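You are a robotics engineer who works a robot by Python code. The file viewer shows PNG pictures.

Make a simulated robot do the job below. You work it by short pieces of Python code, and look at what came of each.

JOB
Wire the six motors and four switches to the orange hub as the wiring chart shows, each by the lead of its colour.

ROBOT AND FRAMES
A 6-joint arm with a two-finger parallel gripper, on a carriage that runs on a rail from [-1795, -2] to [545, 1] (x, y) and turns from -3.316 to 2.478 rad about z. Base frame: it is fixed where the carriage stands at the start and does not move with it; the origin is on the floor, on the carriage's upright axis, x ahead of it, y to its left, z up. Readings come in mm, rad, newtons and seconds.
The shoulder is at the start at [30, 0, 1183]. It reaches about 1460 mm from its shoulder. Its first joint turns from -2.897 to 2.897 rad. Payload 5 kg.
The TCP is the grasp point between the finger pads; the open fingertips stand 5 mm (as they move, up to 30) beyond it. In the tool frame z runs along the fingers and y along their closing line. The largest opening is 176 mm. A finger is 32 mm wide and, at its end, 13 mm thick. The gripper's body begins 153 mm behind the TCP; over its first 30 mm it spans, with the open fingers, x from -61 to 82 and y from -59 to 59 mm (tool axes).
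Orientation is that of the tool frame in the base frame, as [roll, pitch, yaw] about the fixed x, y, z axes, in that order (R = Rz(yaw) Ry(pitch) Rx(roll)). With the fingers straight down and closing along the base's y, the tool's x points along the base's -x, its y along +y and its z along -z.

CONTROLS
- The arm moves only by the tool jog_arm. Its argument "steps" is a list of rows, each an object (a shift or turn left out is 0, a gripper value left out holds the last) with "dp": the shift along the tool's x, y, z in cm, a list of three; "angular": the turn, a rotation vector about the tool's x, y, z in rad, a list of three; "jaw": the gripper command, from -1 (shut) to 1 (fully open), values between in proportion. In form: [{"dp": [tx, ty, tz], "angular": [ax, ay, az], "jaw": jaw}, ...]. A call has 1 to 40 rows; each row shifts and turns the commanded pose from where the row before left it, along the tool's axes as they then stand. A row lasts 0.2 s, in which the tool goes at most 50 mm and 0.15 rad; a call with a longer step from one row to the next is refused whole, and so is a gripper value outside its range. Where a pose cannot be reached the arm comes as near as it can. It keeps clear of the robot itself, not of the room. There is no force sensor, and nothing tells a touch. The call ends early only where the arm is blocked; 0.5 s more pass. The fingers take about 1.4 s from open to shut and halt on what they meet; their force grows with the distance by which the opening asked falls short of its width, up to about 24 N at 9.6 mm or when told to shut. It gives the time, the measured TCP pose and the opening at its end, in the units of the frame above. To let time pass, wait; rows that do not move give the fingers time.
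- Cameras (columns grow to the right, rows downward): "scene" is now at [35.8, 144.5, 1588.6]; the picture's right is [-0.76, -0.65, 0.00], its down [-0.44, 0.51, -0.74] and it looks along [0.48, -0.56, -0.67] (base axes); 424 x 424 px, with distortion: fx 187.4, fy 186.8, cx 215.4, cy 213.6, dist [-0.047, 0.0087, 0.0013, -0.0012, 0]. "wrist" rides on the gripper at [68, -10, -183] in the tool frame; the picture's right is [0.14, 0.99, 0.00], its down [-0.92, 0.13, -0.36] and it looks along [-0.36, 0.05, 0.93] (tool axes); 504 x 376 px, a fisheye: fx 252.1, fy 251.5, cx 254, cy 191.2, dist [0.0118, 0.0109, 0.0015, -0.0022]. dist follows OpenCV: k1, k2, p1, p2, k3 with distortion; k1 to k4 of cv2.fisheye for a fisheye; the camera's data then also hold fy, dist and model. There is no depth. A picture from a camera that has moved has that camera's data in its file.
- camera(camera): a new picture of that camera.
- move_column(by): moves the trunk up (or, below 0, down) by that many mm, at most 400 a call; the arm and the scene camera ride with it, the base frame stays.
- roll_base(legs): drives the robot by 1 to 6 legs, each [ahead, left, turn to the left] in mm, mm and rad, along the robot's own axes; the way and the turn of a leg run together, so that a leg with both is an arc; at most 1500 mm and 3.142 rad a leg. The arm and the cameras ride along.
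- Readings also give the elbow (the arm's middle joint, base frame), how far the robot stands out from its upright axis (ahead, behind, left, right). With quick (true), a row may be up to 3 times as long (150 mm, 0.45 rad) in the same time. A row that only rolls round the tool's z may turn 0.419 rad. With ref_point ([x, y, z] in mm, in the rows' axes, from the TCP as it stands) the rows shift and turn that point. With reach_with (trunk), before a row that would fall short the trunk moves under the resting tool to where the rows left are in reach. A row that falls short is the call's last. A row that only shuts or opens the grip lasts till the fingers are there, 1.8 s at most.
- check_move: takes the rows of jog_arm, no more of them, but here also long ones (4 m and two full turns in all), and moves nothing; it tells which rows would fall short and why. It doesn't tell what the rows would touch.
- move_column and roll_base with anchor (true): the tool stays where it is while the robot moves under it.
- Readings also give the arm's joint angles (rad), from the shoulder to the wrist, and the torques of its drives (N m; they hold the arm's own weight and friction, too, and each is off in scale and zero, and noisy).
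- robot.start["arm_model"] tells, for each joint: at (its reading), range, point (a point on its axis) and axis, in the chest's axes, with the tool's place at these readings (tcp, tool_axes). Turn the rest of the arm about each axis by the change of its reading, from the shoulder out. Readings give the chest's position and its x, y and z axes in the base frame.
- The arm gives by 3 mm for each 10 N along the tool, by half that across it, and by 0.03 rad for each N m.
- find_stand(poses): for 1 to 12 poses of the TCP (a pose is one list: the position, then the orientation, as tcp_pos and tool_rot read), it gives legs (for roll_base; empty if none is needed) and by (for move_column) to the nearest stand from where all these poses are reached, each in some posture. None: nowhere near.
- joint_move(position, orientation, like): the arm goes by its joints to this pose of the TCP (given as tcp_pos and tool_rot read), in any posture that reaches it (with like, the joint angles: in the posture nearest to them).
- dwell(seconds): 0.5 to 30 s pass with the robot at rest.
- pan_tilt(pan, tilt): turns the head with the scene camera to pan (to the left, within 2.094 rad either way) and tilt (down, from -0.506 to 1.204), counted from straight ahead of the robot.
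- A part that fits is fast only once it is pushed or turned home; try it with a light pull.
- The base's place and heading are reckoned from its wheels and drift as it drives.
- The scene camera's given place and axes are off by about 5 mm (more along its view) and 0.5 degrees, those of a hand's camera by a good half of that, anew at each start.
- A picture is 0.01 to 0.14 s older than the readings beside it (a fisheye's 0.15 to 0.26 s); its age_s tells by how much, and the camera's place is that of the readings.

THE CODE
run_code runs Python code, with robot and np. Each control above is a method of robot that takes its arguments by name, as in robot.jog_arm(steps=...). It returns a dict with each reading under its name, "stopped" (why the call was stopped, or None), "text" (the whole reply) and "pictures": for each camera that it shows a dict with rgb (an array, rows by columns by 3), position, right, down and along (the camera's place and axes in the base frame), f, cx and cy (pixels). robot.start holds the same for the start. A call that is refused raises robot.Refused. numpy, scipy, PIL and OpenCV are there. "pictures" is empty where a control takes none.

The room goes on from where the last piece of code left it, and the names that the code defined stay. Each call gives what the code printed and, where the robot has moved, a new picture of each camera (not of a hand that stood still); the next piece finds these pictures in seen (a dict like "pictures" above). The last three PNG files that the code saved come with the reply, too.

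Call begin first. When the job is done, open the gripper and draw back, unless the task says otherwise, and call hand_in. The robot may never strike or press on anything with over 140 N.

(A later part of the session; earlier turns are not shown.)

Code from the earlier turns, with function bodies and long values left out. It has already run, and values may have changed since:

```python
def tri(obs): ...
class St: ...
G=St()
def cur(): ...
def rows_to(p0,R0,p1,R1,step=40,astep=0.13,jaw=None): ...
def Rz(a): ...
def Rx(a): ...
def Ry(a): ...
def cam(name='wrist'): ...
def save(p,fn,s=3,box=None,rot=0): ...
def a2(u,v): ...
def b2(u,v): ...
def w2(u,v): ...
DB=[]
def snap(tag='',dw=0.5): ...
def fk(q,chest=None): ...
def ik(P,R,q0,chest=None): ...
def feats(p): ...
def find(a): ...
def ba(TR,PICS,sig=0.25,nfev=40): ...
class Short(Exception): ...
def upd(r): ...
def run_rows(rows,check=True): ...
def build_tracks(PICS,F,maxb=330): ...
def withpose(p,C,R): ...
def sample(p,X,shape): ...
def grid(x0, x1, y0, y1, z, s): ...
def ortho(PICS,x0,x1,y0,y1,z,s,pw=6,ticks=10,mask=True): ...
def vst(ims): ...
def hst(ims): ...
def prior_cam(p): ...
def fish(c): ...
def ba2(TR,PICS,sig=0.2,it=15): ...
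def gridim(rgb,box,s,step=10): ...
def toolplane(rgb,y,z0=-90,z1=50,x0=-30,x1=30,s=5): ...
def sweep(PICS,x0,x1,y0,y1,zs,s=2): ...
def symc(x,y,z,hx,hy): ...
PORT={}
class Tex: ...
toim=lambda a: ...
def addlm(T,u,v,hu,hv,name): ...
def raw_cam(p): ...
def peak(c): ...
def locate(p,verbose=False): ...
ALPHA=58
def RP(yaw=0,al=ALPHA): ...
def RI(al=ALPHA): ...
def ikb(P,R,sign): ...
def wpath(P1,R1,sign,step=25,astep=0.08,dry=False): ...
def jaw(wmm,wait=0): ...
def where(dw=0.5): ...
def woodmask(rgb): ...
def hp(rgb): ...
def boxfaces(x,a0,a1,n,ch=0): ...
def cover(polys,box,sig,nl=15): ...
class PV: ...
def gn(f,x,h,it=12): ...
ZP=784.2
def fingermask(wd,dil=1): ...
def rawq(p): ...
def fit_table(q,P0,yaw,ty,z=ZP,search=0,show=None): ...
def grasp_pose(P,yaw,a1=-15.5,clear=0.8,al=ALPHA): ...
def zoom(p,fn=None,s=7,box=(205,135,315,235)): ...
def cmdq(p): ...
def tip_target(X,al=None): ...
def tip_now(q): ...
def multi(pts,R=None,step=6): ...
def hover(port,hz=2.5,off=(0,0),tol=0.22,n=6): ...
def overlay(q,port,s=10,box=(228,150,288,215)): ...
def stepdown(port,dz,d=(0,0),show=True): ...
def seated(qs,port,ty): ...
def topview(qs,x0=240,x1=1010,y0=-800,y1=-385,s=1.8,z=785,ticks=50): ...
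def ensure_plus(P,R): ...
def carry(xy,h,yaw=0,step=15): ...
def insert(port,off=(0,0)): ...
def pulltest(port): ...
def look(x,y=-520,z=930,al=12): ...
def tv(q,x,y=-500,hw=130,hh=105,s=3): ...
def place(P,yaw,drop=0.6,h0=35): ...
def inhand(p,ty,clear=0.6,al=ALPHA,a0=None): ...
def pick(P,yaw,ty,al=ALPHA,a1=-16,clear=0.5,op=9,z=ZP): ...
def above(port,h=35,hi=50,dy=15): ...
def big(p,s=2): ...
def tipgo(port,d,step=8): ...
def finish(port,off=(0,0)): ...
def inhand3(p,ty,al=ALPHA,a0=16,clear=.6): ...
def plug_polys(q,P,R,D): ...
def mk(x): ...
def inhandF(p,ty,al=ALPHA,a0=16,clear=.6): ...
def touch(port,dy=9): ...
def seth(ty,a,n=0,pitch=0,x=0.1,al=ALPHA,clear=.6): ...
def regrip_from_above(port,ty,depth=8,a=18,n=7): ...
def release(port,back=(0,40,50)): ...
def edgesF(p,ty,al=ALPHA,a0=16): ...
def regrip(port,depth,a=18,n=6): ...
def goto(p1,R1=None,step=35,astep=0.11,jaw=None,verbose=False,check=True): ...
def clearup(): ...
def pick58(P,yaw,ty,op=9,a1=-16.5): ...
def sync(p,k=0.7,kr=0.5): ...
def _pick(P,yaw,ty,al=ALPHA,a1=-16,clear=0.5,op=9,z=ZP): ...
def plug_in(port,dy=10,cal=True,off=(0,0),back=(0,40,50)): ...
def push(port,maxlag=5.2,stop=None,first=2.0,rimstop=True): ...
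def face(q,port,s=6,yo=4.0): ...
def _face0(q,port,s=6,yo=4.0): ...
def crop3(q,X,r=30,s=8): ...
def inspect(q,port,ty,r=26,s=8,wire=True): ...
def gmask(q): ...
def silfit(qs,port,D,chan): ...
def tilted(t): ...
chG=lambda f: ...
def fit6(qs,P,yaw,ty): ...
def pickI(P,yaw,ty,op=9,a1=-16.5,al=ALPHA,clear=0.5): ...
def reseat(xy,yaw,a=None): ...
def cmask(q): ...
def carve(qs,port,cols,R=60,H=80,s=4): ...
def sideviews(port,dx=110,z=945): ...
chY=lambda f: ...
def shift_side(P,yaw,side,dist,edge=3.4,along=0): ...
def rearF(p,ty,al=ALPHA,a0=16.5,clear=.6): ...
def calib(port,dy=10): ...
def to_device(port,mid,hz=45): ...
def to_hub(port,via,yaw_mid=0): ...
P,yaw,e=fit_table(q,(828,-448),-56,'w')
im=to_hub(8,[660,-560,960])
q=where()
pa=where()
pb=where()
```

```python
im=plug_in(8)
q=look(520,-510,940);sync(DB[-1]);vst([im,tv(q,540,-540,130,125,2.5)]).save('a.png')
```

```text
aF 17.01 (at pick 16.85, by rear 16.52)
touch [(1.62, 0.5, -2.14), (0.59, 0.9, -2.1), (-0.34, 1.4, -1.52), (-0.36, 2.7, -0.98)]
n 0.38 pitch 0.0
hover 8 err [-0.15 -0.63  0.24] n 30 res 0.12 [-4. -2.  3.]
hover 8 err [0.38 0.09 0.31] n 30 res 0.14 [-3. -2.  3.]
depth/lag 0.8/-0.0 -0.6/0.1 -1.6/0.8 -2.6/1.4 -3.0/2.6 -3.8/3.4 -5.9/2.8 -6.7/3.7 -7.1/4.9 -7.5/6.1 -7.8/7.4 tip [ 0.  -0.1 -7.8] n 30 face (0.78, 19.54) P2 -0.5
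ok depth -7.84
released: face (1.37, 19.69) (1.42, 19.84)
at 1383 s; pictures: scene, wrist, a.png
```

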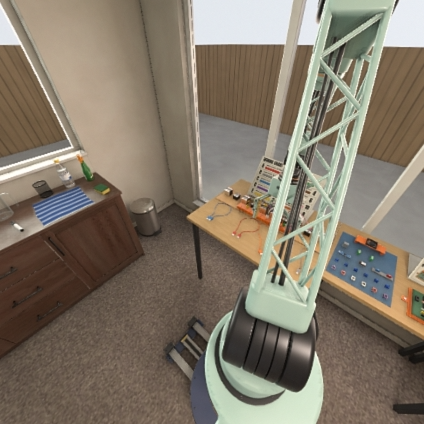

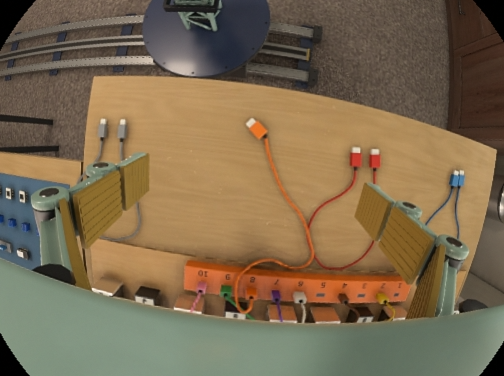

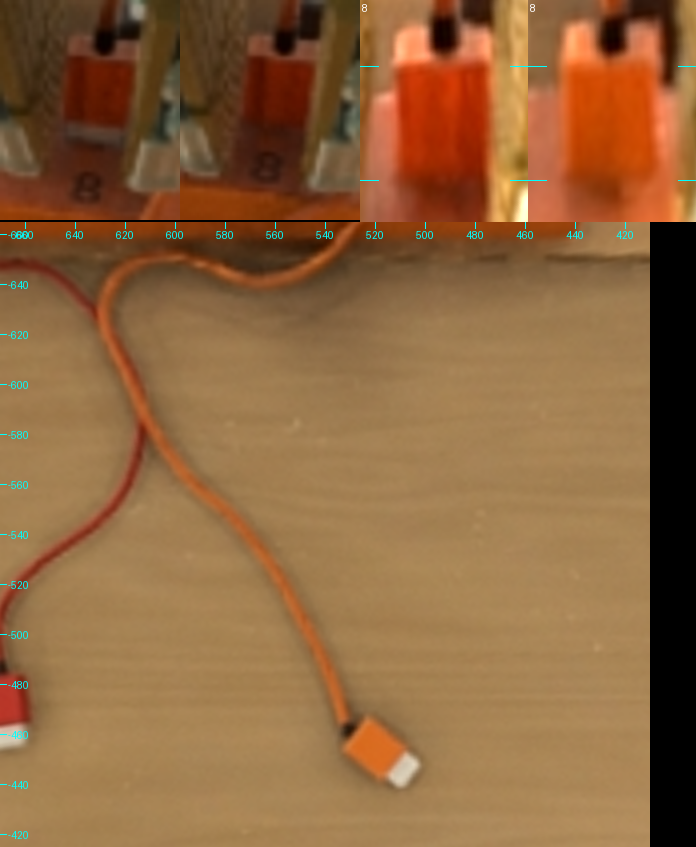

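```python
def to_device(port,mid,hz=45,h1=150,h2=60):
    wpath(mid,RI(G.al),-1,step=15);pa=snap()
    T,R=tip_target(PORT[port]+[0,0,hz])
    goto(T+[0,-50,h1],R,step=15);goto(T+[0,-40,h2],R,step=12);pb=snap();goto(T+[0,0,10],R,step=10);G.pc=where()
    return vst([hst([pick.im,zoom(G.pc,s=4,box=(232,150,282,212))]),big(G.pc)])
P,yaw,e=fit_table(q,(512,-448),52,'w');print(P,yaw,e)
jaw(25);ensure_plus([540,-470,900],RP(35,35))
pickI(P,yaw,'w')
goto([530,-510,980],RP(15,35),step=15)
to_device('K',[420,-680,1090],hz=35,h1=90,h2=40).save('a.png')
```

```text
[ 512.16795727 -448.30516546  784.2       ] 50.35275237669433 7.42951724350133
pre [ 512.4 -448.8  784.2] 52.0 8.6
down: P1z 780.0 dtq [ 0.95 -0.27]
grip w 16.2 a 17.84 x -0.2 e 11.0
lifted w 16.2 a 18.13 x 0.02
aF 17.72
at 1410 s; pictures: scene, wrist, a.png
```

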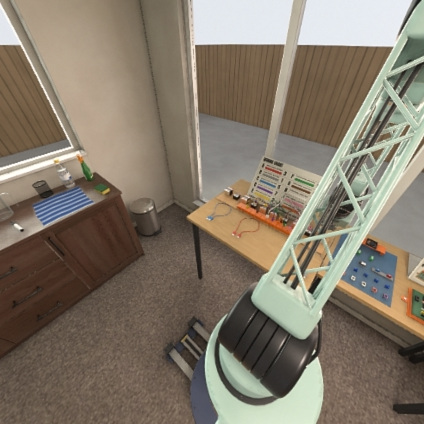

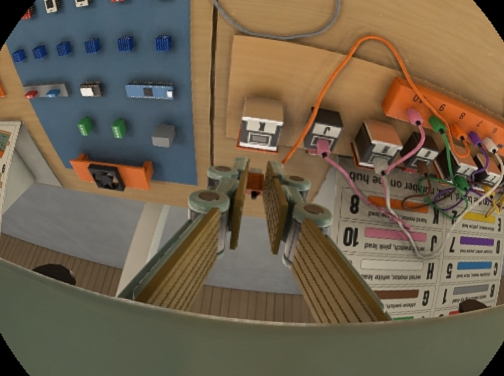

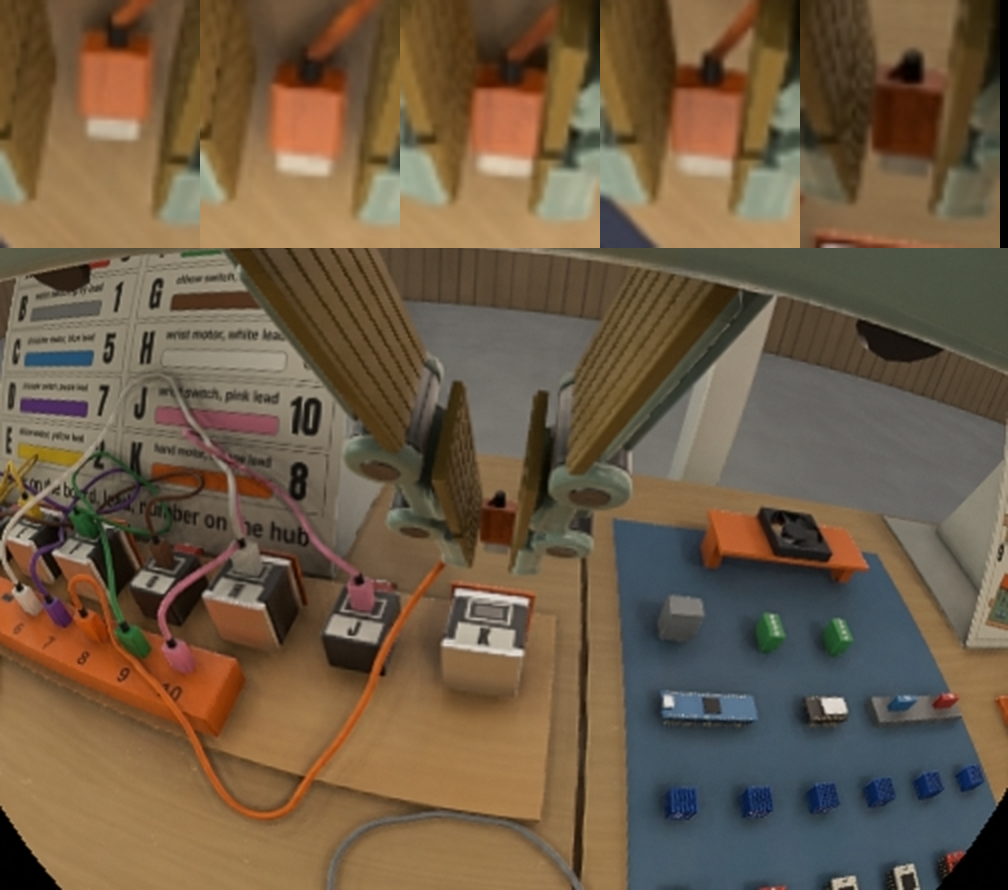

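```python
q=where();G.bias=tip_now(q)-(G.p+G.R@(G.h['P']+G.h['R']@[0,8,0]))
tipgo('K',(0,8,18));pa=where();tipgo('K',(0,10,6));pb=where();print(pb['n'])
hst([zoom(p,s=4,box=(195,115,325,215)) for p in(pa,pb)]).save('a.png')
```

```text
29
at 1413 s; pictures: scene, wrist, a.png
```

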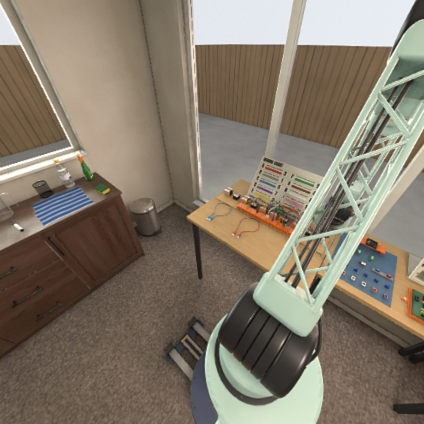

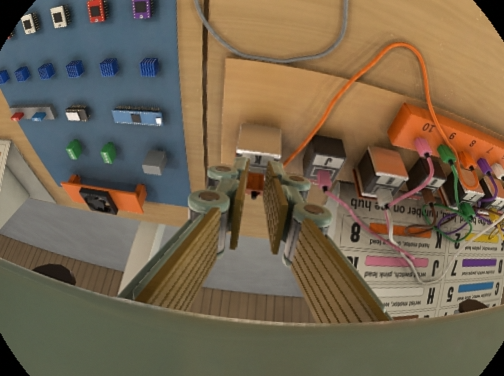

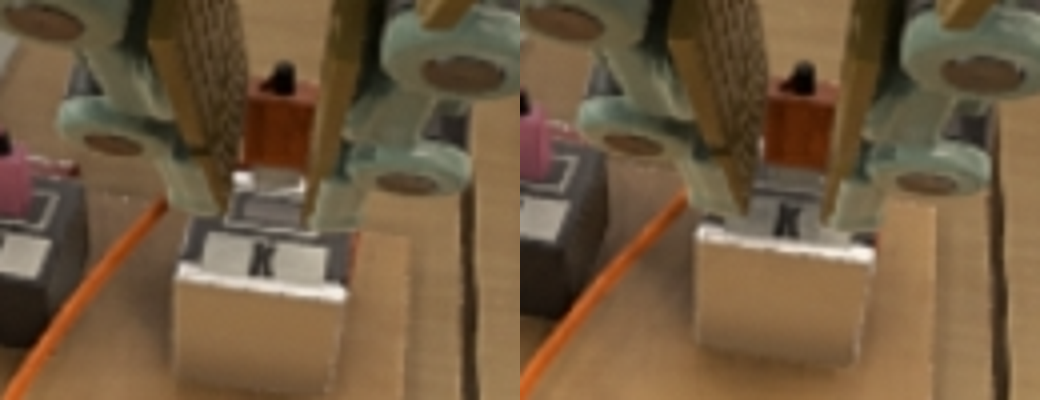

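```python
im=plug_in('K');ov=big(plug_in.q,1.6)
goto([420,-640,960],step=20);goto([540,-630,935],step=15);q=where();print(face(q,8),face(q,9),face(q,7),face(q,10))
vst([im,ov,zoom(q,s=4,box=(170,90,350,220))]).save('a.png')
```

```text
aF 17.60 (at pick 17.72, by rear 17.35)
touch [(1.4, 0.3, -2.06), (-0.58, -0.3, -1.94), (-0.58, 1.1, -1.49), (-0.62, 2.5, -0.63)]
n 0.65 pitch 0.0
hover K err [-0.12 -0.9   0.34] n 32 res 0.11 [-0.  1.  5.]
hover K err [ 0.28  0.45 -0.41] n 30 res 0.13 [-1.  1.  4.]
hover K err [ 0.34 -0.26  0.17] n 31 res 0.1 [-1.  1.  4.]
depth/lag 1.3/0.7 -0.5/0.5 -1.4/1.1 -1.9/2.2 -3.2/2.6 -3.7/3.6 -5.8/3.1 -7.5/3.0 -8.3/3.8 -8.4/5.3 tip [ 0.  -0.2 -8.4] n 28 face (-1.15, 18.41) P2 -0.7
ok depth -8.4
released: face (-0.82, 19.73) (-0.57, 19.65)
(0.54, 18.64) (0.62, 19.12) (0.08, 18.22) (-0.82, 22.44)
at 1452 s; pictures: scene, wrist, a.png
```

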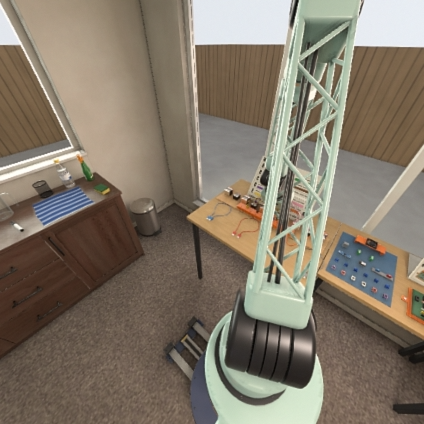

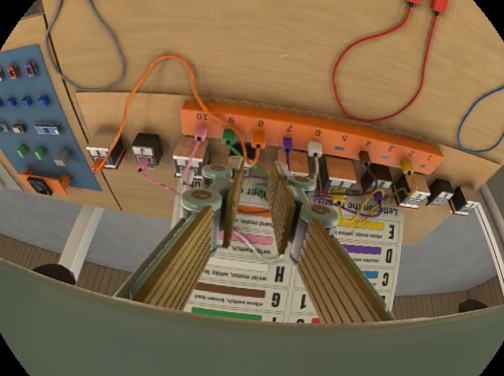

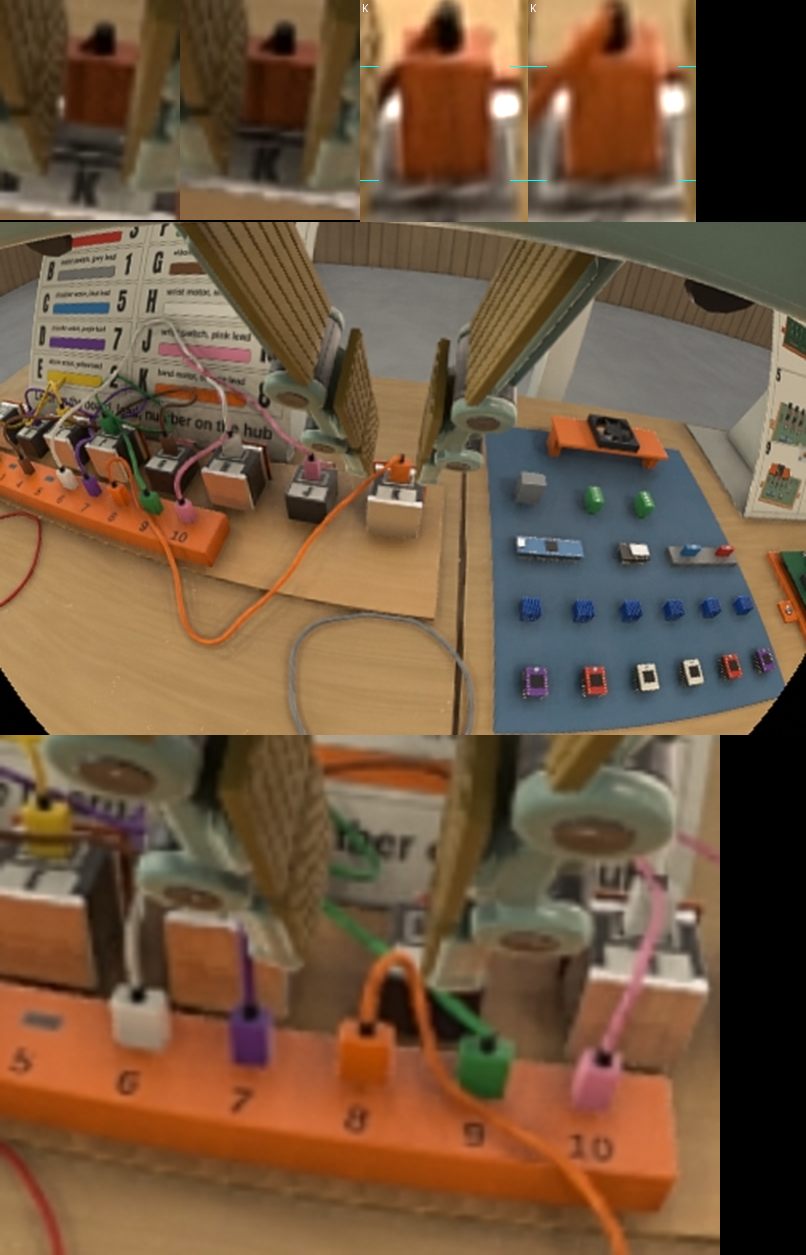

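```python
G.al=ALPHA
regrip_from_above(8,'w',depth=7.6,a=19.5,n=7)
ok=push(8,first=1.6,rimstop=False);im,q3=release(8)
clearup();goto([760,-620,1000],step=25);q=look(880,-490,900);sync(DB[-1]);vst([im,tv(q,880,-490,70,60,4)]).save('a.png')
print(fit_table(q,(897,-461),3,'w'),fit_table(q,(881,-464),-3,'w'))
```

```text
regrip err [-0.54  0.14  0.06] (0.93, 19.58) w 16.2
depth/lag -7.6/1.6 -7.8/3.0 -8.0/4.3 -8.2/5.8 tip [-0.1 -0.2 -8.2] n 27 face (2.42, 19.01) P2 2.2
ok depth -8.18
released: face (2.5, 19.43) (-0.46, 19.74)
(array([ 896.53607811, -461.00242476,  784.2       ]), np.float64(3.062514652299894), np.float64(18.729222712719647)) (array([ 880.53524992, -464.07996035,  784.2       ]), np.float64(-2.9588423105481594), np.float64(16.540438428806315))
at 1479 s; pictures: scene, wrist, a.png
```

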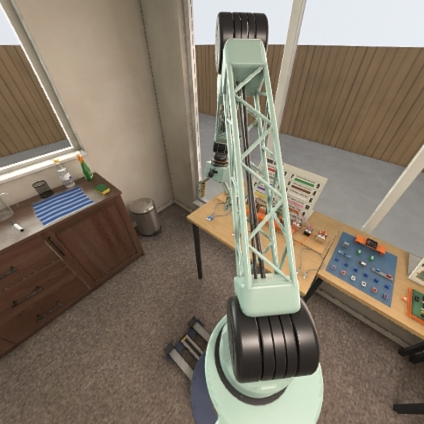

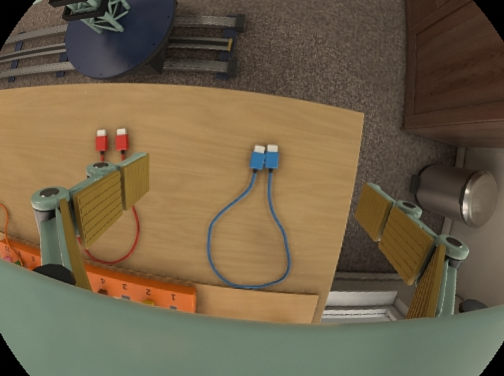

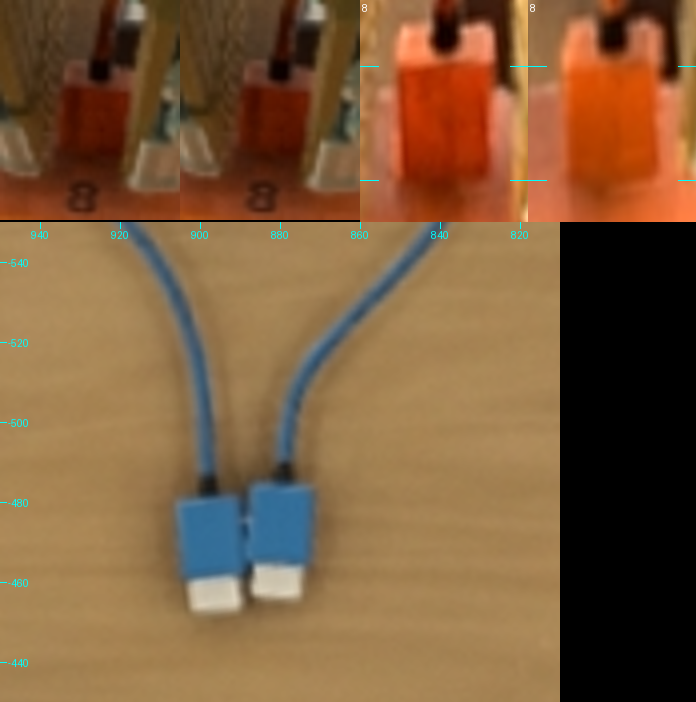

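```python
im=shift_side(np.array([880.5,-464.1,ZP]),-3,-1,85,along=8)
q=look(850,-490,910);sync(DB[-1]);vst([im,tv(q,850,-510,110,90,3)]).save('a.png')
```

```text
pre [ 880.7 -463.6  784.2] -2.6 13.6
[ 1.   2.8 -1.4  1.4  0.5 -0.2 -0.1]
w 27.9
w 27.9
at 1504 s; pictures: scene, wrist, a.png
```

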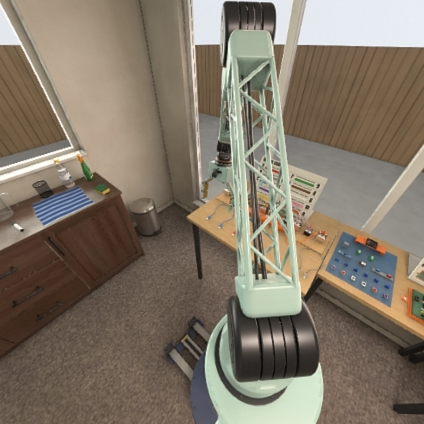

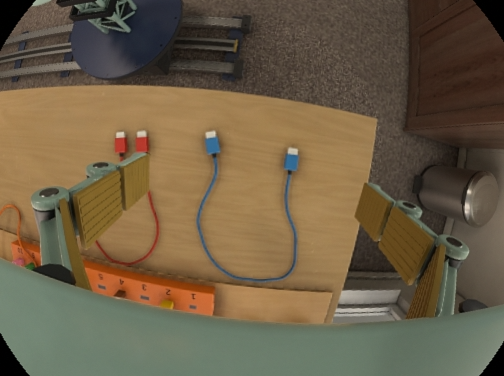

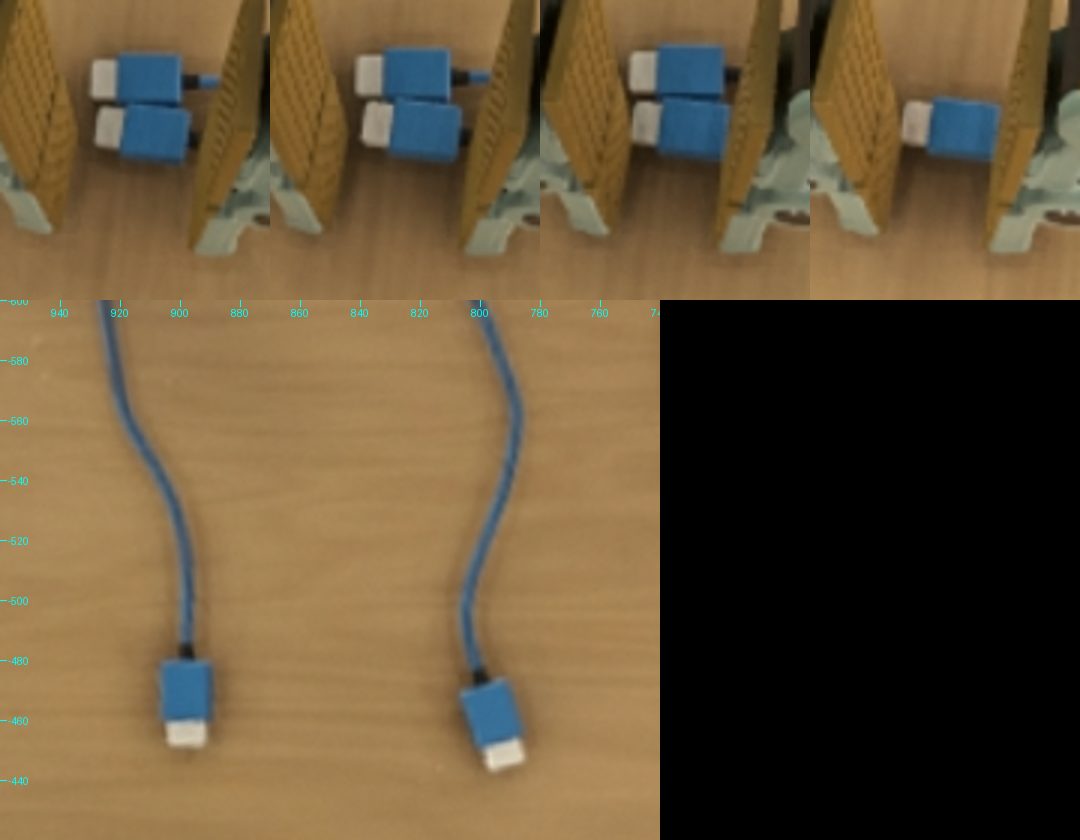

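```python
P,yaw,e=fit_table(q,(898,-460),0,'w');print(P,yaw,e)
jaw(25);ensure_plus([898,-480,900],RP(0,35))
pickI(P,yaw,'w')
goto([860,-520,930],RP(0,45),step=15)
im=to_hub(5,[760,-570,950]);im.save('a.png')
```

```text
[ 897.85032948 -459.65903779  784.2       ] 0.27258401965360557 6.344006550074859
pre [ 898.  -459.   784.2] 0.7 6.0
down: P1z 780.7 dtq [ 1.28 -0.05]
grip w 16.0 a 15.47 x 0.21 e 6.6
lifted w 16.0 a 15.58 x 0.11
aF 15.27
at 1528 s; pictures: scene, wrist, a.png
```

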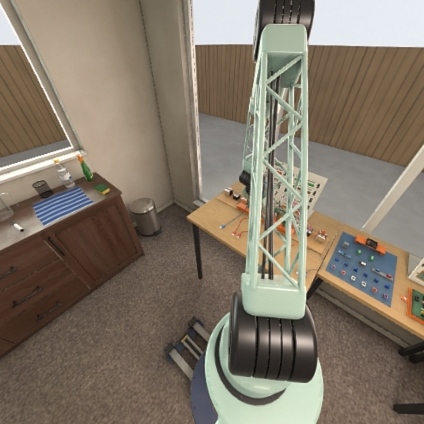

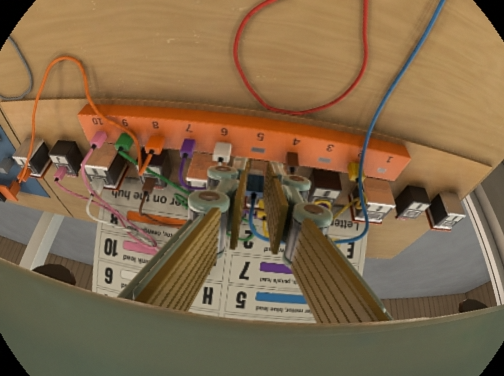

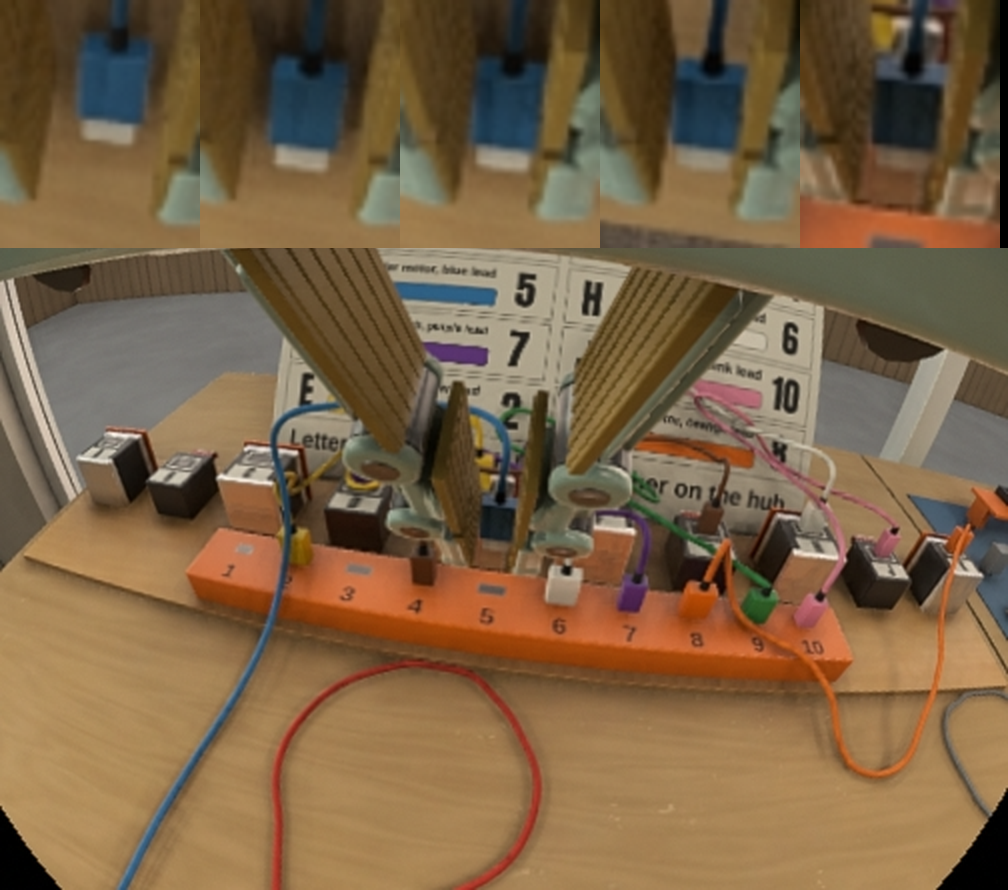

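```python
im=plug_in(5)
q=look(780,-510,940);sync(DB[-1]);vst([im,tv(q,780,-540,130,125,2.5)]).save('a.png')
```

```text
aF 15.35 (at pick 15.27, by rear 15.16)
touch [(1.02, -0.1, -1.91), (-0.19, 0.1, -2.11), (-0.28, 1.4, -1.39)]
n 0.29 pitch 0.0
hover 5 err [-0.57 -0.7  -0.29] n 29 res 0.16 [ 2. -1.  3.]
hover 5 err [ 0.05 -0.12 -0.11] n 28 res 0.17 [ 2. -0.  3.]
depth/lag 0.3/-0.1 -0.5/0.7 -1.5/1.3 -2.0/2.4 -3.3/2.8 -3.9/3.7 -5.8/3.4 -7.3/3.5 -7.9/4.5 -7.9/6.1 tip [-0.  -0.4 -7.9] n 24 face (0.19, 19.65) P2 -1.9
ok depth -7.89
regrip err [0.26 0.41 0.07] (0.27, 19.82) w 16.2
depth/lag -7.2/1.9 -8.2/2.6 -8.4/3.9 -8.2/5.7 tip [ 0.5 -0.1 -8.2] n 17 face (0.22, 19.82) P2 2.3
ok depth -8.18
released: face (0.04, 19.74) (-0.17, 19.49)
at 1571 s; pictures: scene, wrist, a.png
```

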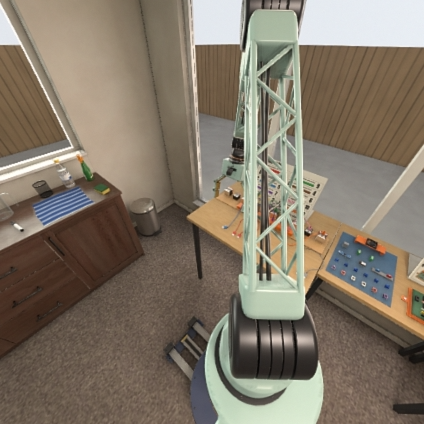

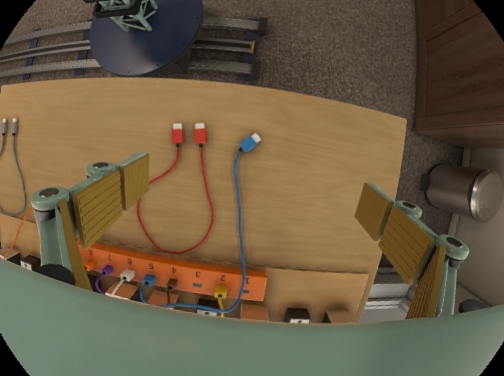

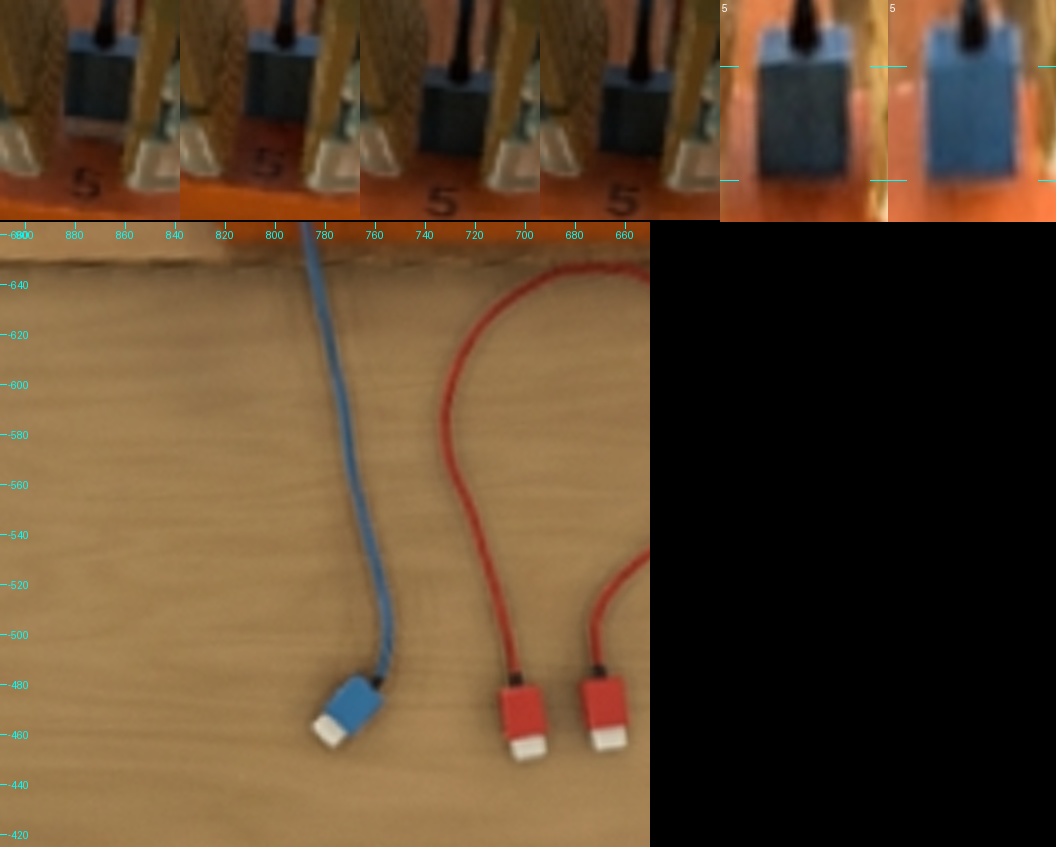

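```python
P,yaw,e=fit_table(q,(776,-465),-40,'w');print(P,yaw,e)
jaw(25);ensure_plus([760,-480,900],RP(-30,35))
pickI(P,yaw,'w',a1=-17)
goto([750,-520,980],RP(-10,35),step=15)
to_device('C',[760,-670,1100]).save('a.png')
```

```text
[ 775.9360223  -464.85195541  784.2       ] -42.60928332289258 6.893095595304597
pre [ 775.4 -466.2  784.2] -43.5 8.5
down: P1z 781.1 dtq [ 0.91 -0.15]
grip w 16.1 a 16.3 x 0.39 e 7.6
lifted w 16.1 a 16.16 x 0.27
aF 15.99
at 1599 s; pictures: scene, wrist, a.png
```

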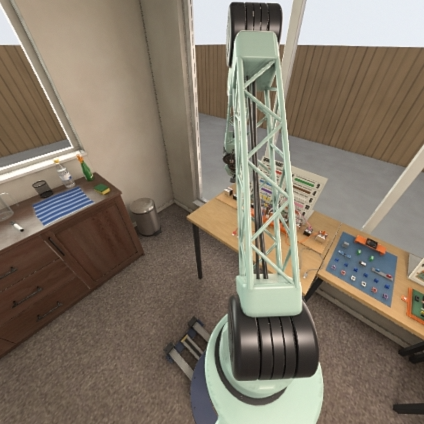

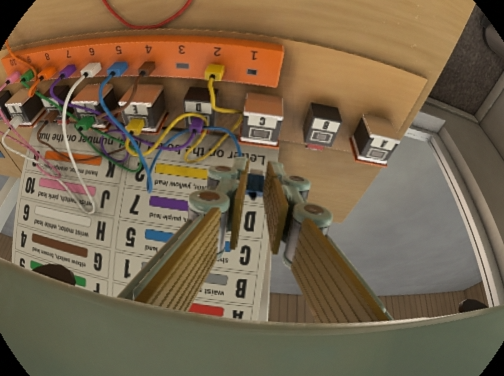

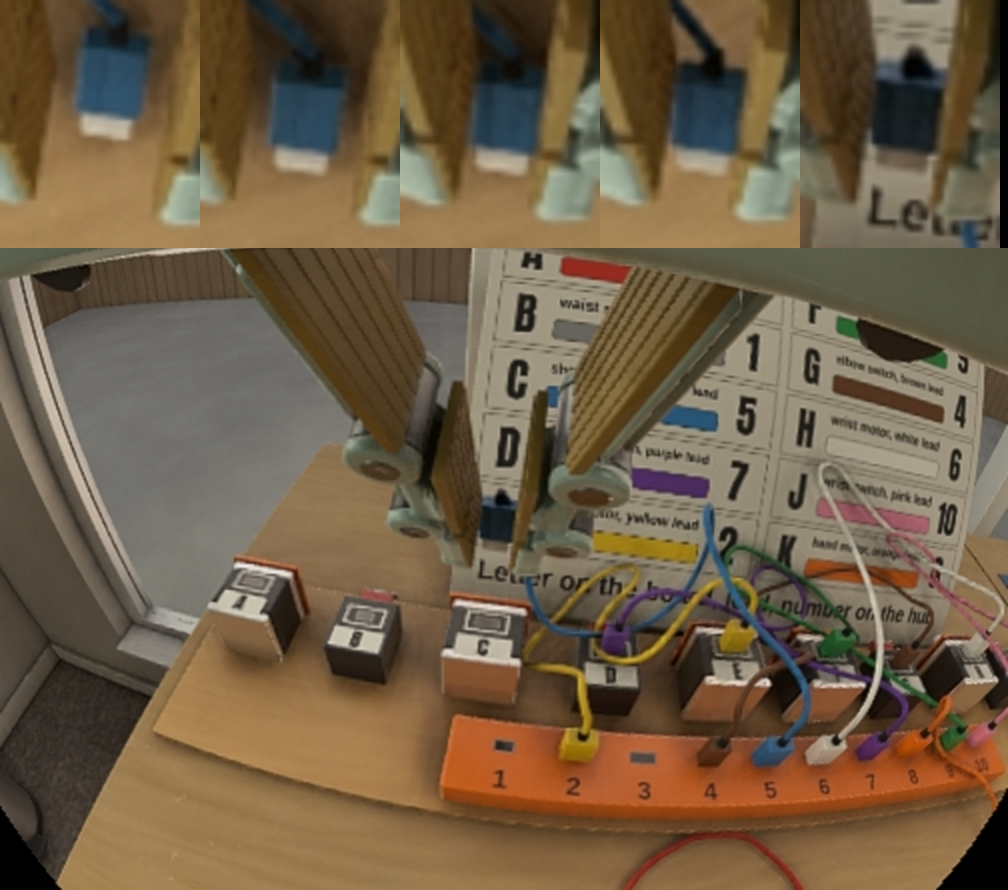

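```python
q=where();G.bias=tip_now(q)-(G.p+G.R@(G.h['P']+G.h['R']@[0,8,0]))
tipgo('C',(8,10,30));pa=where();tipgo('C',(8,12,14));tipgo('C',(0,10,12));pb=where();print(pb['n'])
hst([zoom(p,s=4,box=(185,115,315,215)) for p in(pa,pb)]).save('a.png')
```

```text
47
at 1604 s; pictures: scene, wrist, a.png
```

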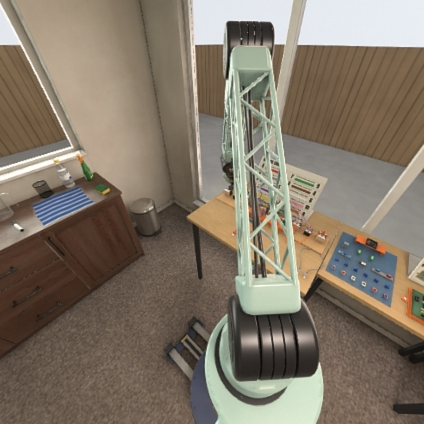

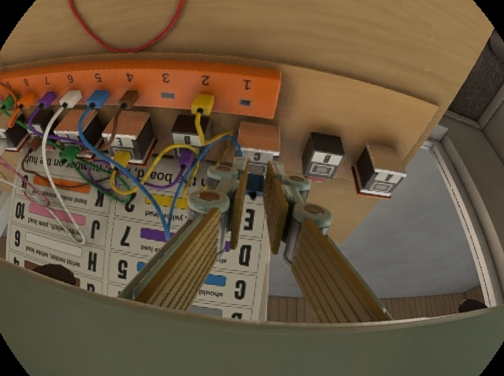

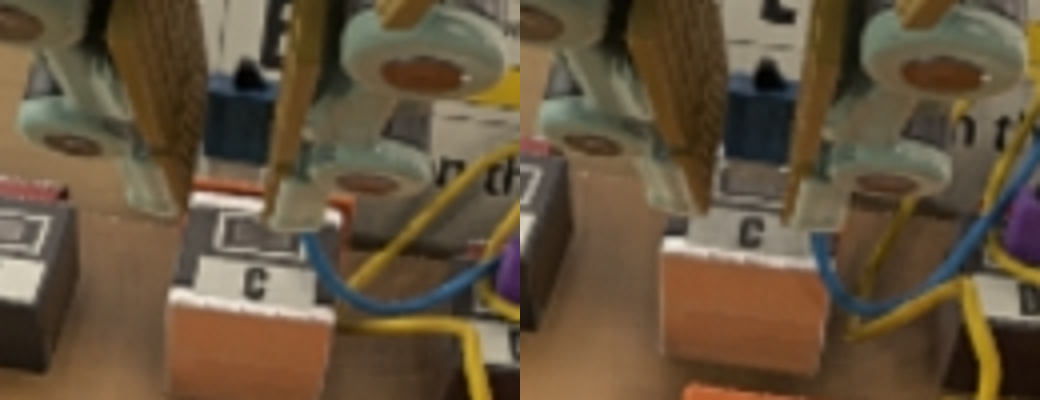

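```python
def plug_in(port,dy=10,cal=True,off=(0,0),back=(0,40,50),always=False):
    if cal: calib(port,dy)
    q=hover(port,off=off)
    if abs(tip_now(q)-PORT[port]-[off[0],off[1],0])[:2].max()>0.6 or q['n']<6: raise Short('hover poor')
    ok=push(port)
    if ok and (always or push.P2<-1.8) and insert.t[2]>-8.0: ok=False
    if not ok:
        if insert.t[2]>-4.2:
            insert.im.save('a.png');raise Short('shallow stop')
        im0=insert.im;regrip(port,min(8,-insert.t[2]-0.3));ok=push(port,first=1.6,rimstop=False);insert.im=hst([im0,insert.im])
        if not ok: insert.im.save('a.png');raise Short('not seated after regrip')
    im,q3=release(port,back);plug_in.im=im;plug_in.q=q3;return im
im=plug_in('C',always=True);vst([im,big(plug_in.q,1.6)]).save('a.png')
```

```text
aF 15.70 (at pick 15.99, by rear 15.64)
touch [(0.73, -0.4, -1.48), (0.59, 0.9, -0.66), (0.53, 2.2, -0.14)]
n -0.54 pitch 0.0
hover C err [-0.41 -0.33  0.05] n 38 res 0.1 [ 1. -1. -1.]
hover C err [ 0.03 -0.38 -0.13] n 38 res 0.09 [ 1. -1. -1.]
hover C err [0.17 0.91 0.05] n 38 res 0.09 [ 1. -1. -1.]
hover C err [ 0.08 -0.38 -0.22] n 38 res 0.09 [ 1. -1. -1.]
hover C err [-0.02 -0.02  0.13] n 38 res 0.11 [ 1. -1. -1.]
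depth/lag 0.7/0.1 -0.7/0.3 -1.6/1.0 -2.1/2.0 -3.1/2.6 -3.6/3.7 -5.8/3.2 -6.5/4.1 -6.8/5.4 -6.9/6.8 tip [-0.2 -0.2 -6.9] n 37 face (-1.35, 19.98) P2 0.1
NOT SEATED depth -6.93
regrip err [-0.23 -0.51 -0.12] (-1.5, 20.25) w 16.2
depth/lag -6.7/1.7 -6.7/3.3 -7.8/3.8 -7.8/5.4 tip [ 0.1 -0.5 -7.8] n 40 face (-1.12, 19.07) P2 2.7
ok depth -7.79
released: face (-1.39, 19.23) (-1.14, 20.06)
at 1647 s; pictures: scene, wrist, a.png
```

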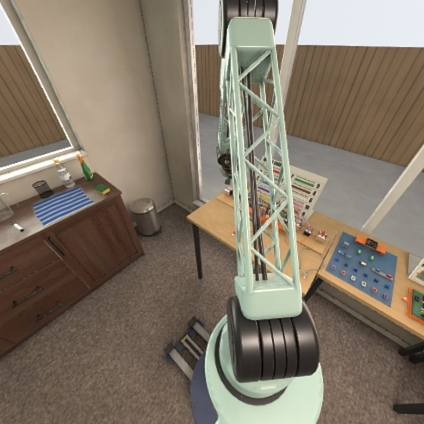

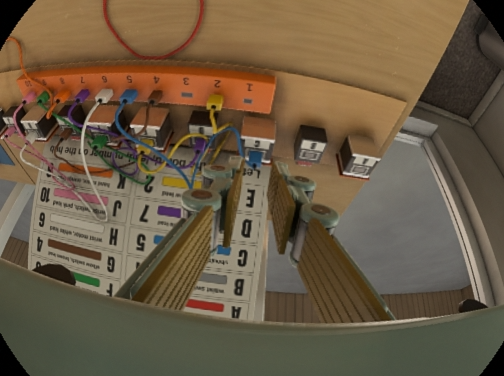

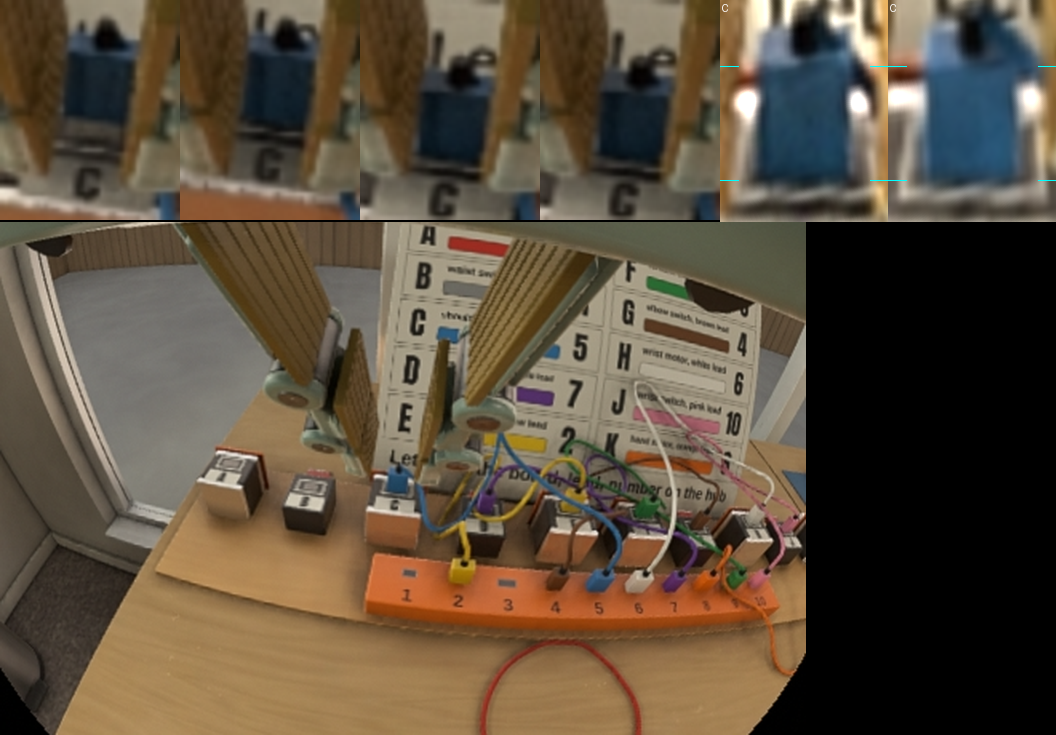

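```python
clearup();goto([560,-620,1000],step=25);q=look(330,-520,920);sync(DB[-1])
P,yaw,e=fit_table(q,(321,-466),1,'n');print(P,yaw,e,fit_table(q,(285,-467),1,'n'))
pick(P,yaw,'n',al=10,a1=-19,op=8)
carry((340,-460),100,0);carry((560,-455),150,-40);carry((780,-455),110,-55,step=12);place((790,-455),-55)
q=look(590,-510,1000);sync(DB[-1]);tv(q,580,-530,280,135,2).save('a.png')
```

```text
[ 320.03352713 -465.6291007   784.2       ] 1.5594128297764294 5.8433694599303205 (array([ 284.06729524, -466.40068654,  784.2       ]), np.float64(1.6091528015037873), np.float64(5.602238532470612))
pre [ 320.8 -466.8  784.2] 1.3 9.3
down: P1z 780.1 dtq [-0.24  0.34]
grip w 12.2 a 18.68 x 0.29 e 8.4
lifted w 12.2 a 18.78 x 0.41
at 1686 s; pictures: scene, wrist, a.png
```

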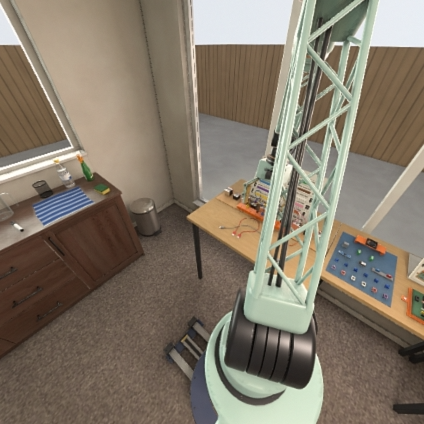

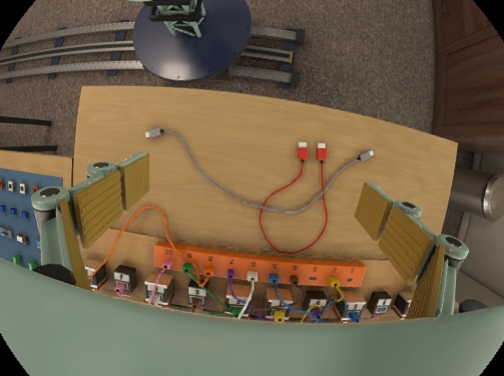

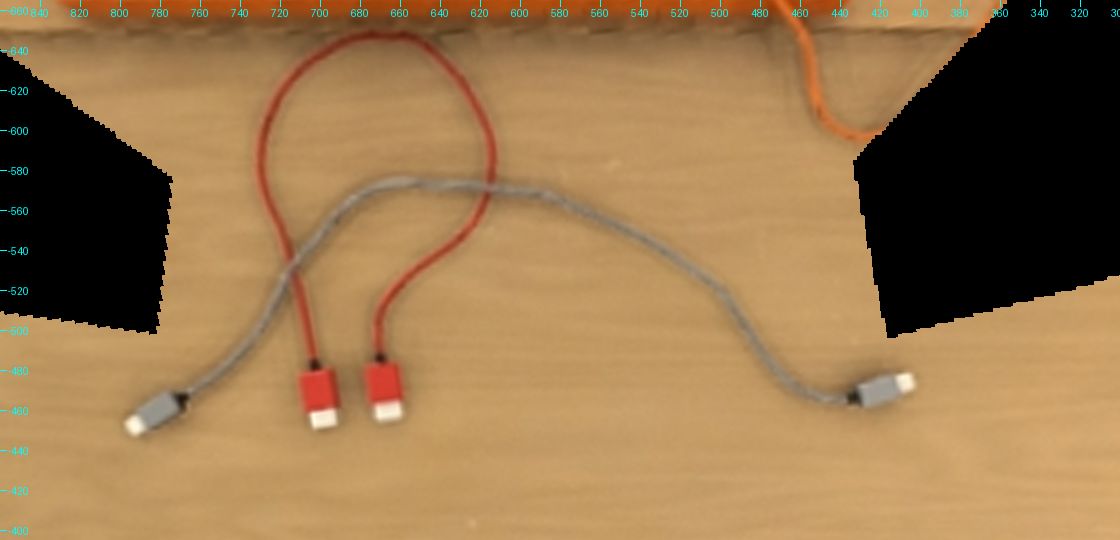

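```python
q=look(430,-490,910);sync(DB[-1])
P,yaw,e=fit_table(q,(411,-473),106,'n');print(P,yaw,e)
jaw(21);ensure_plus([450,-475,900],RP(60,25));goto([450,-470,890],RP(100,45))
pickI(P,yaw,'n',a1=-17)
goto([500,-490,950],RP(70,45),step=15)
goto([680,-540,1020],RP(20,40),step=15)
goto([790,-570,1000],RP(0,30),step=15)
im=to_hub(1,[810,-580,980]);im.save('a.png')
```

```text
[ 411.07808411 -472.91351867  784.2       ] 106.20489998804108 5.949701684155353
pre [ 411.8 -472.4  784.2] 108.3 9.5
down: P1z 780.2 dtq [ 0.13 -0.29]
grip w 11.8 a 16.27 x -0.05 e 10.2
lifted w 11.8 a 16.43 x 0.04
aF 16.44
at 1720 s; pictures: scene, wrist, a.png
```

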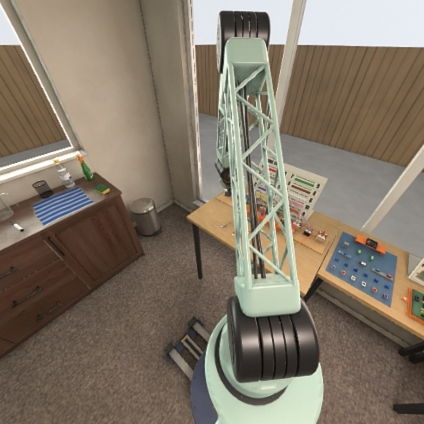

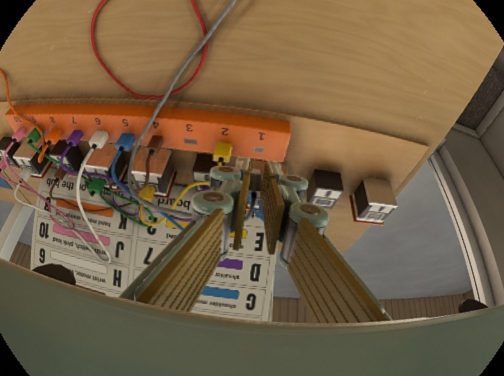

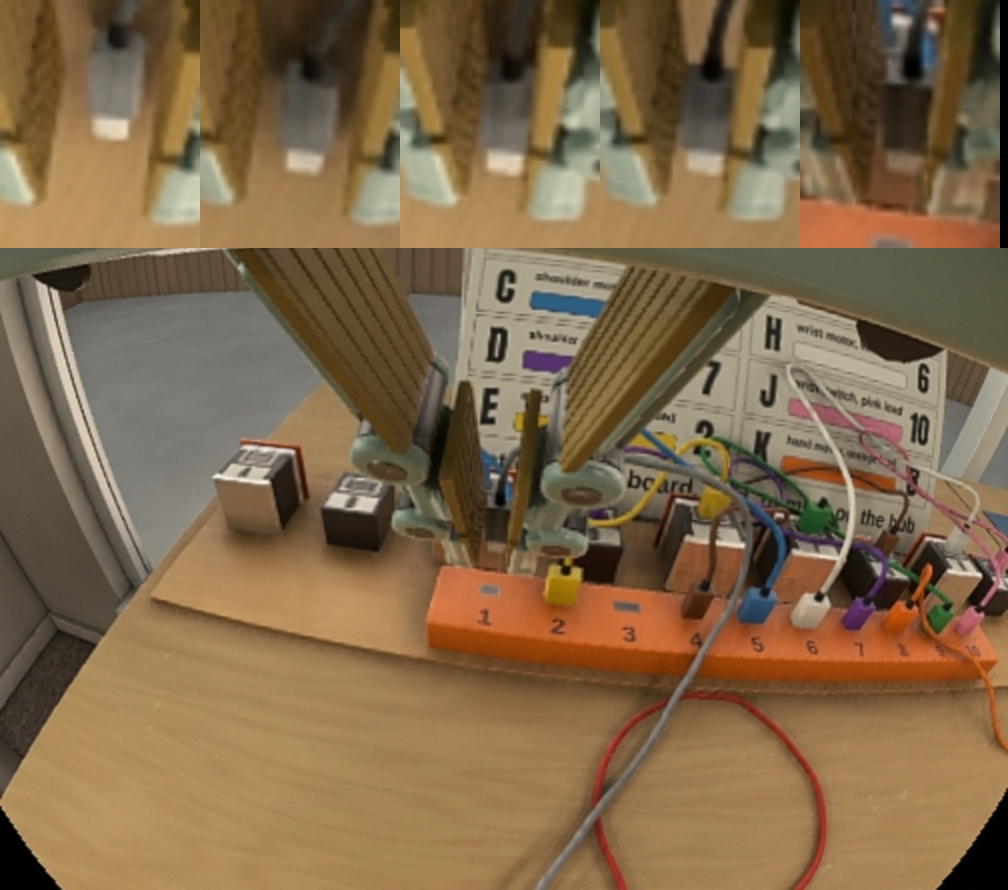

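```python
im=plug_in(1)
q=look(760,-530,950);sync(DB[-1]);vst([im,tv(q,750,-560,130,130,2.5)]).save('a.png')
```

```text
aF 16.38 (at pick 16.44, by rear 16.31)
touch [(1.01, -0.1, -1.84), (-0.06, 0.2, -1.71), (-0.11, 1.6, -0.45)]
n 0.12 pitch 0.0
hover 1 err [0.18 0.14 0.06] n 26 res 0.09 [ 3.  4. -1.]
depth/lag 0.7/0.1 -0.2/0.9 -1.4/1.3 -2.0/2.2 -3.1/2.8 -4.0/3.5 -6.2/2.8 -8.0/2.7 -8.5/3.7 -8.5/5.3 tip [ 0.   0.2 -8.5] n 19 face (-0.35, 18.68) P2 -1.4
ok depth -8.54
released: face (-0.37, 19.12) (-0.27, 19.51)
at 1750 s; pictures: scene, wrist, a.png
```

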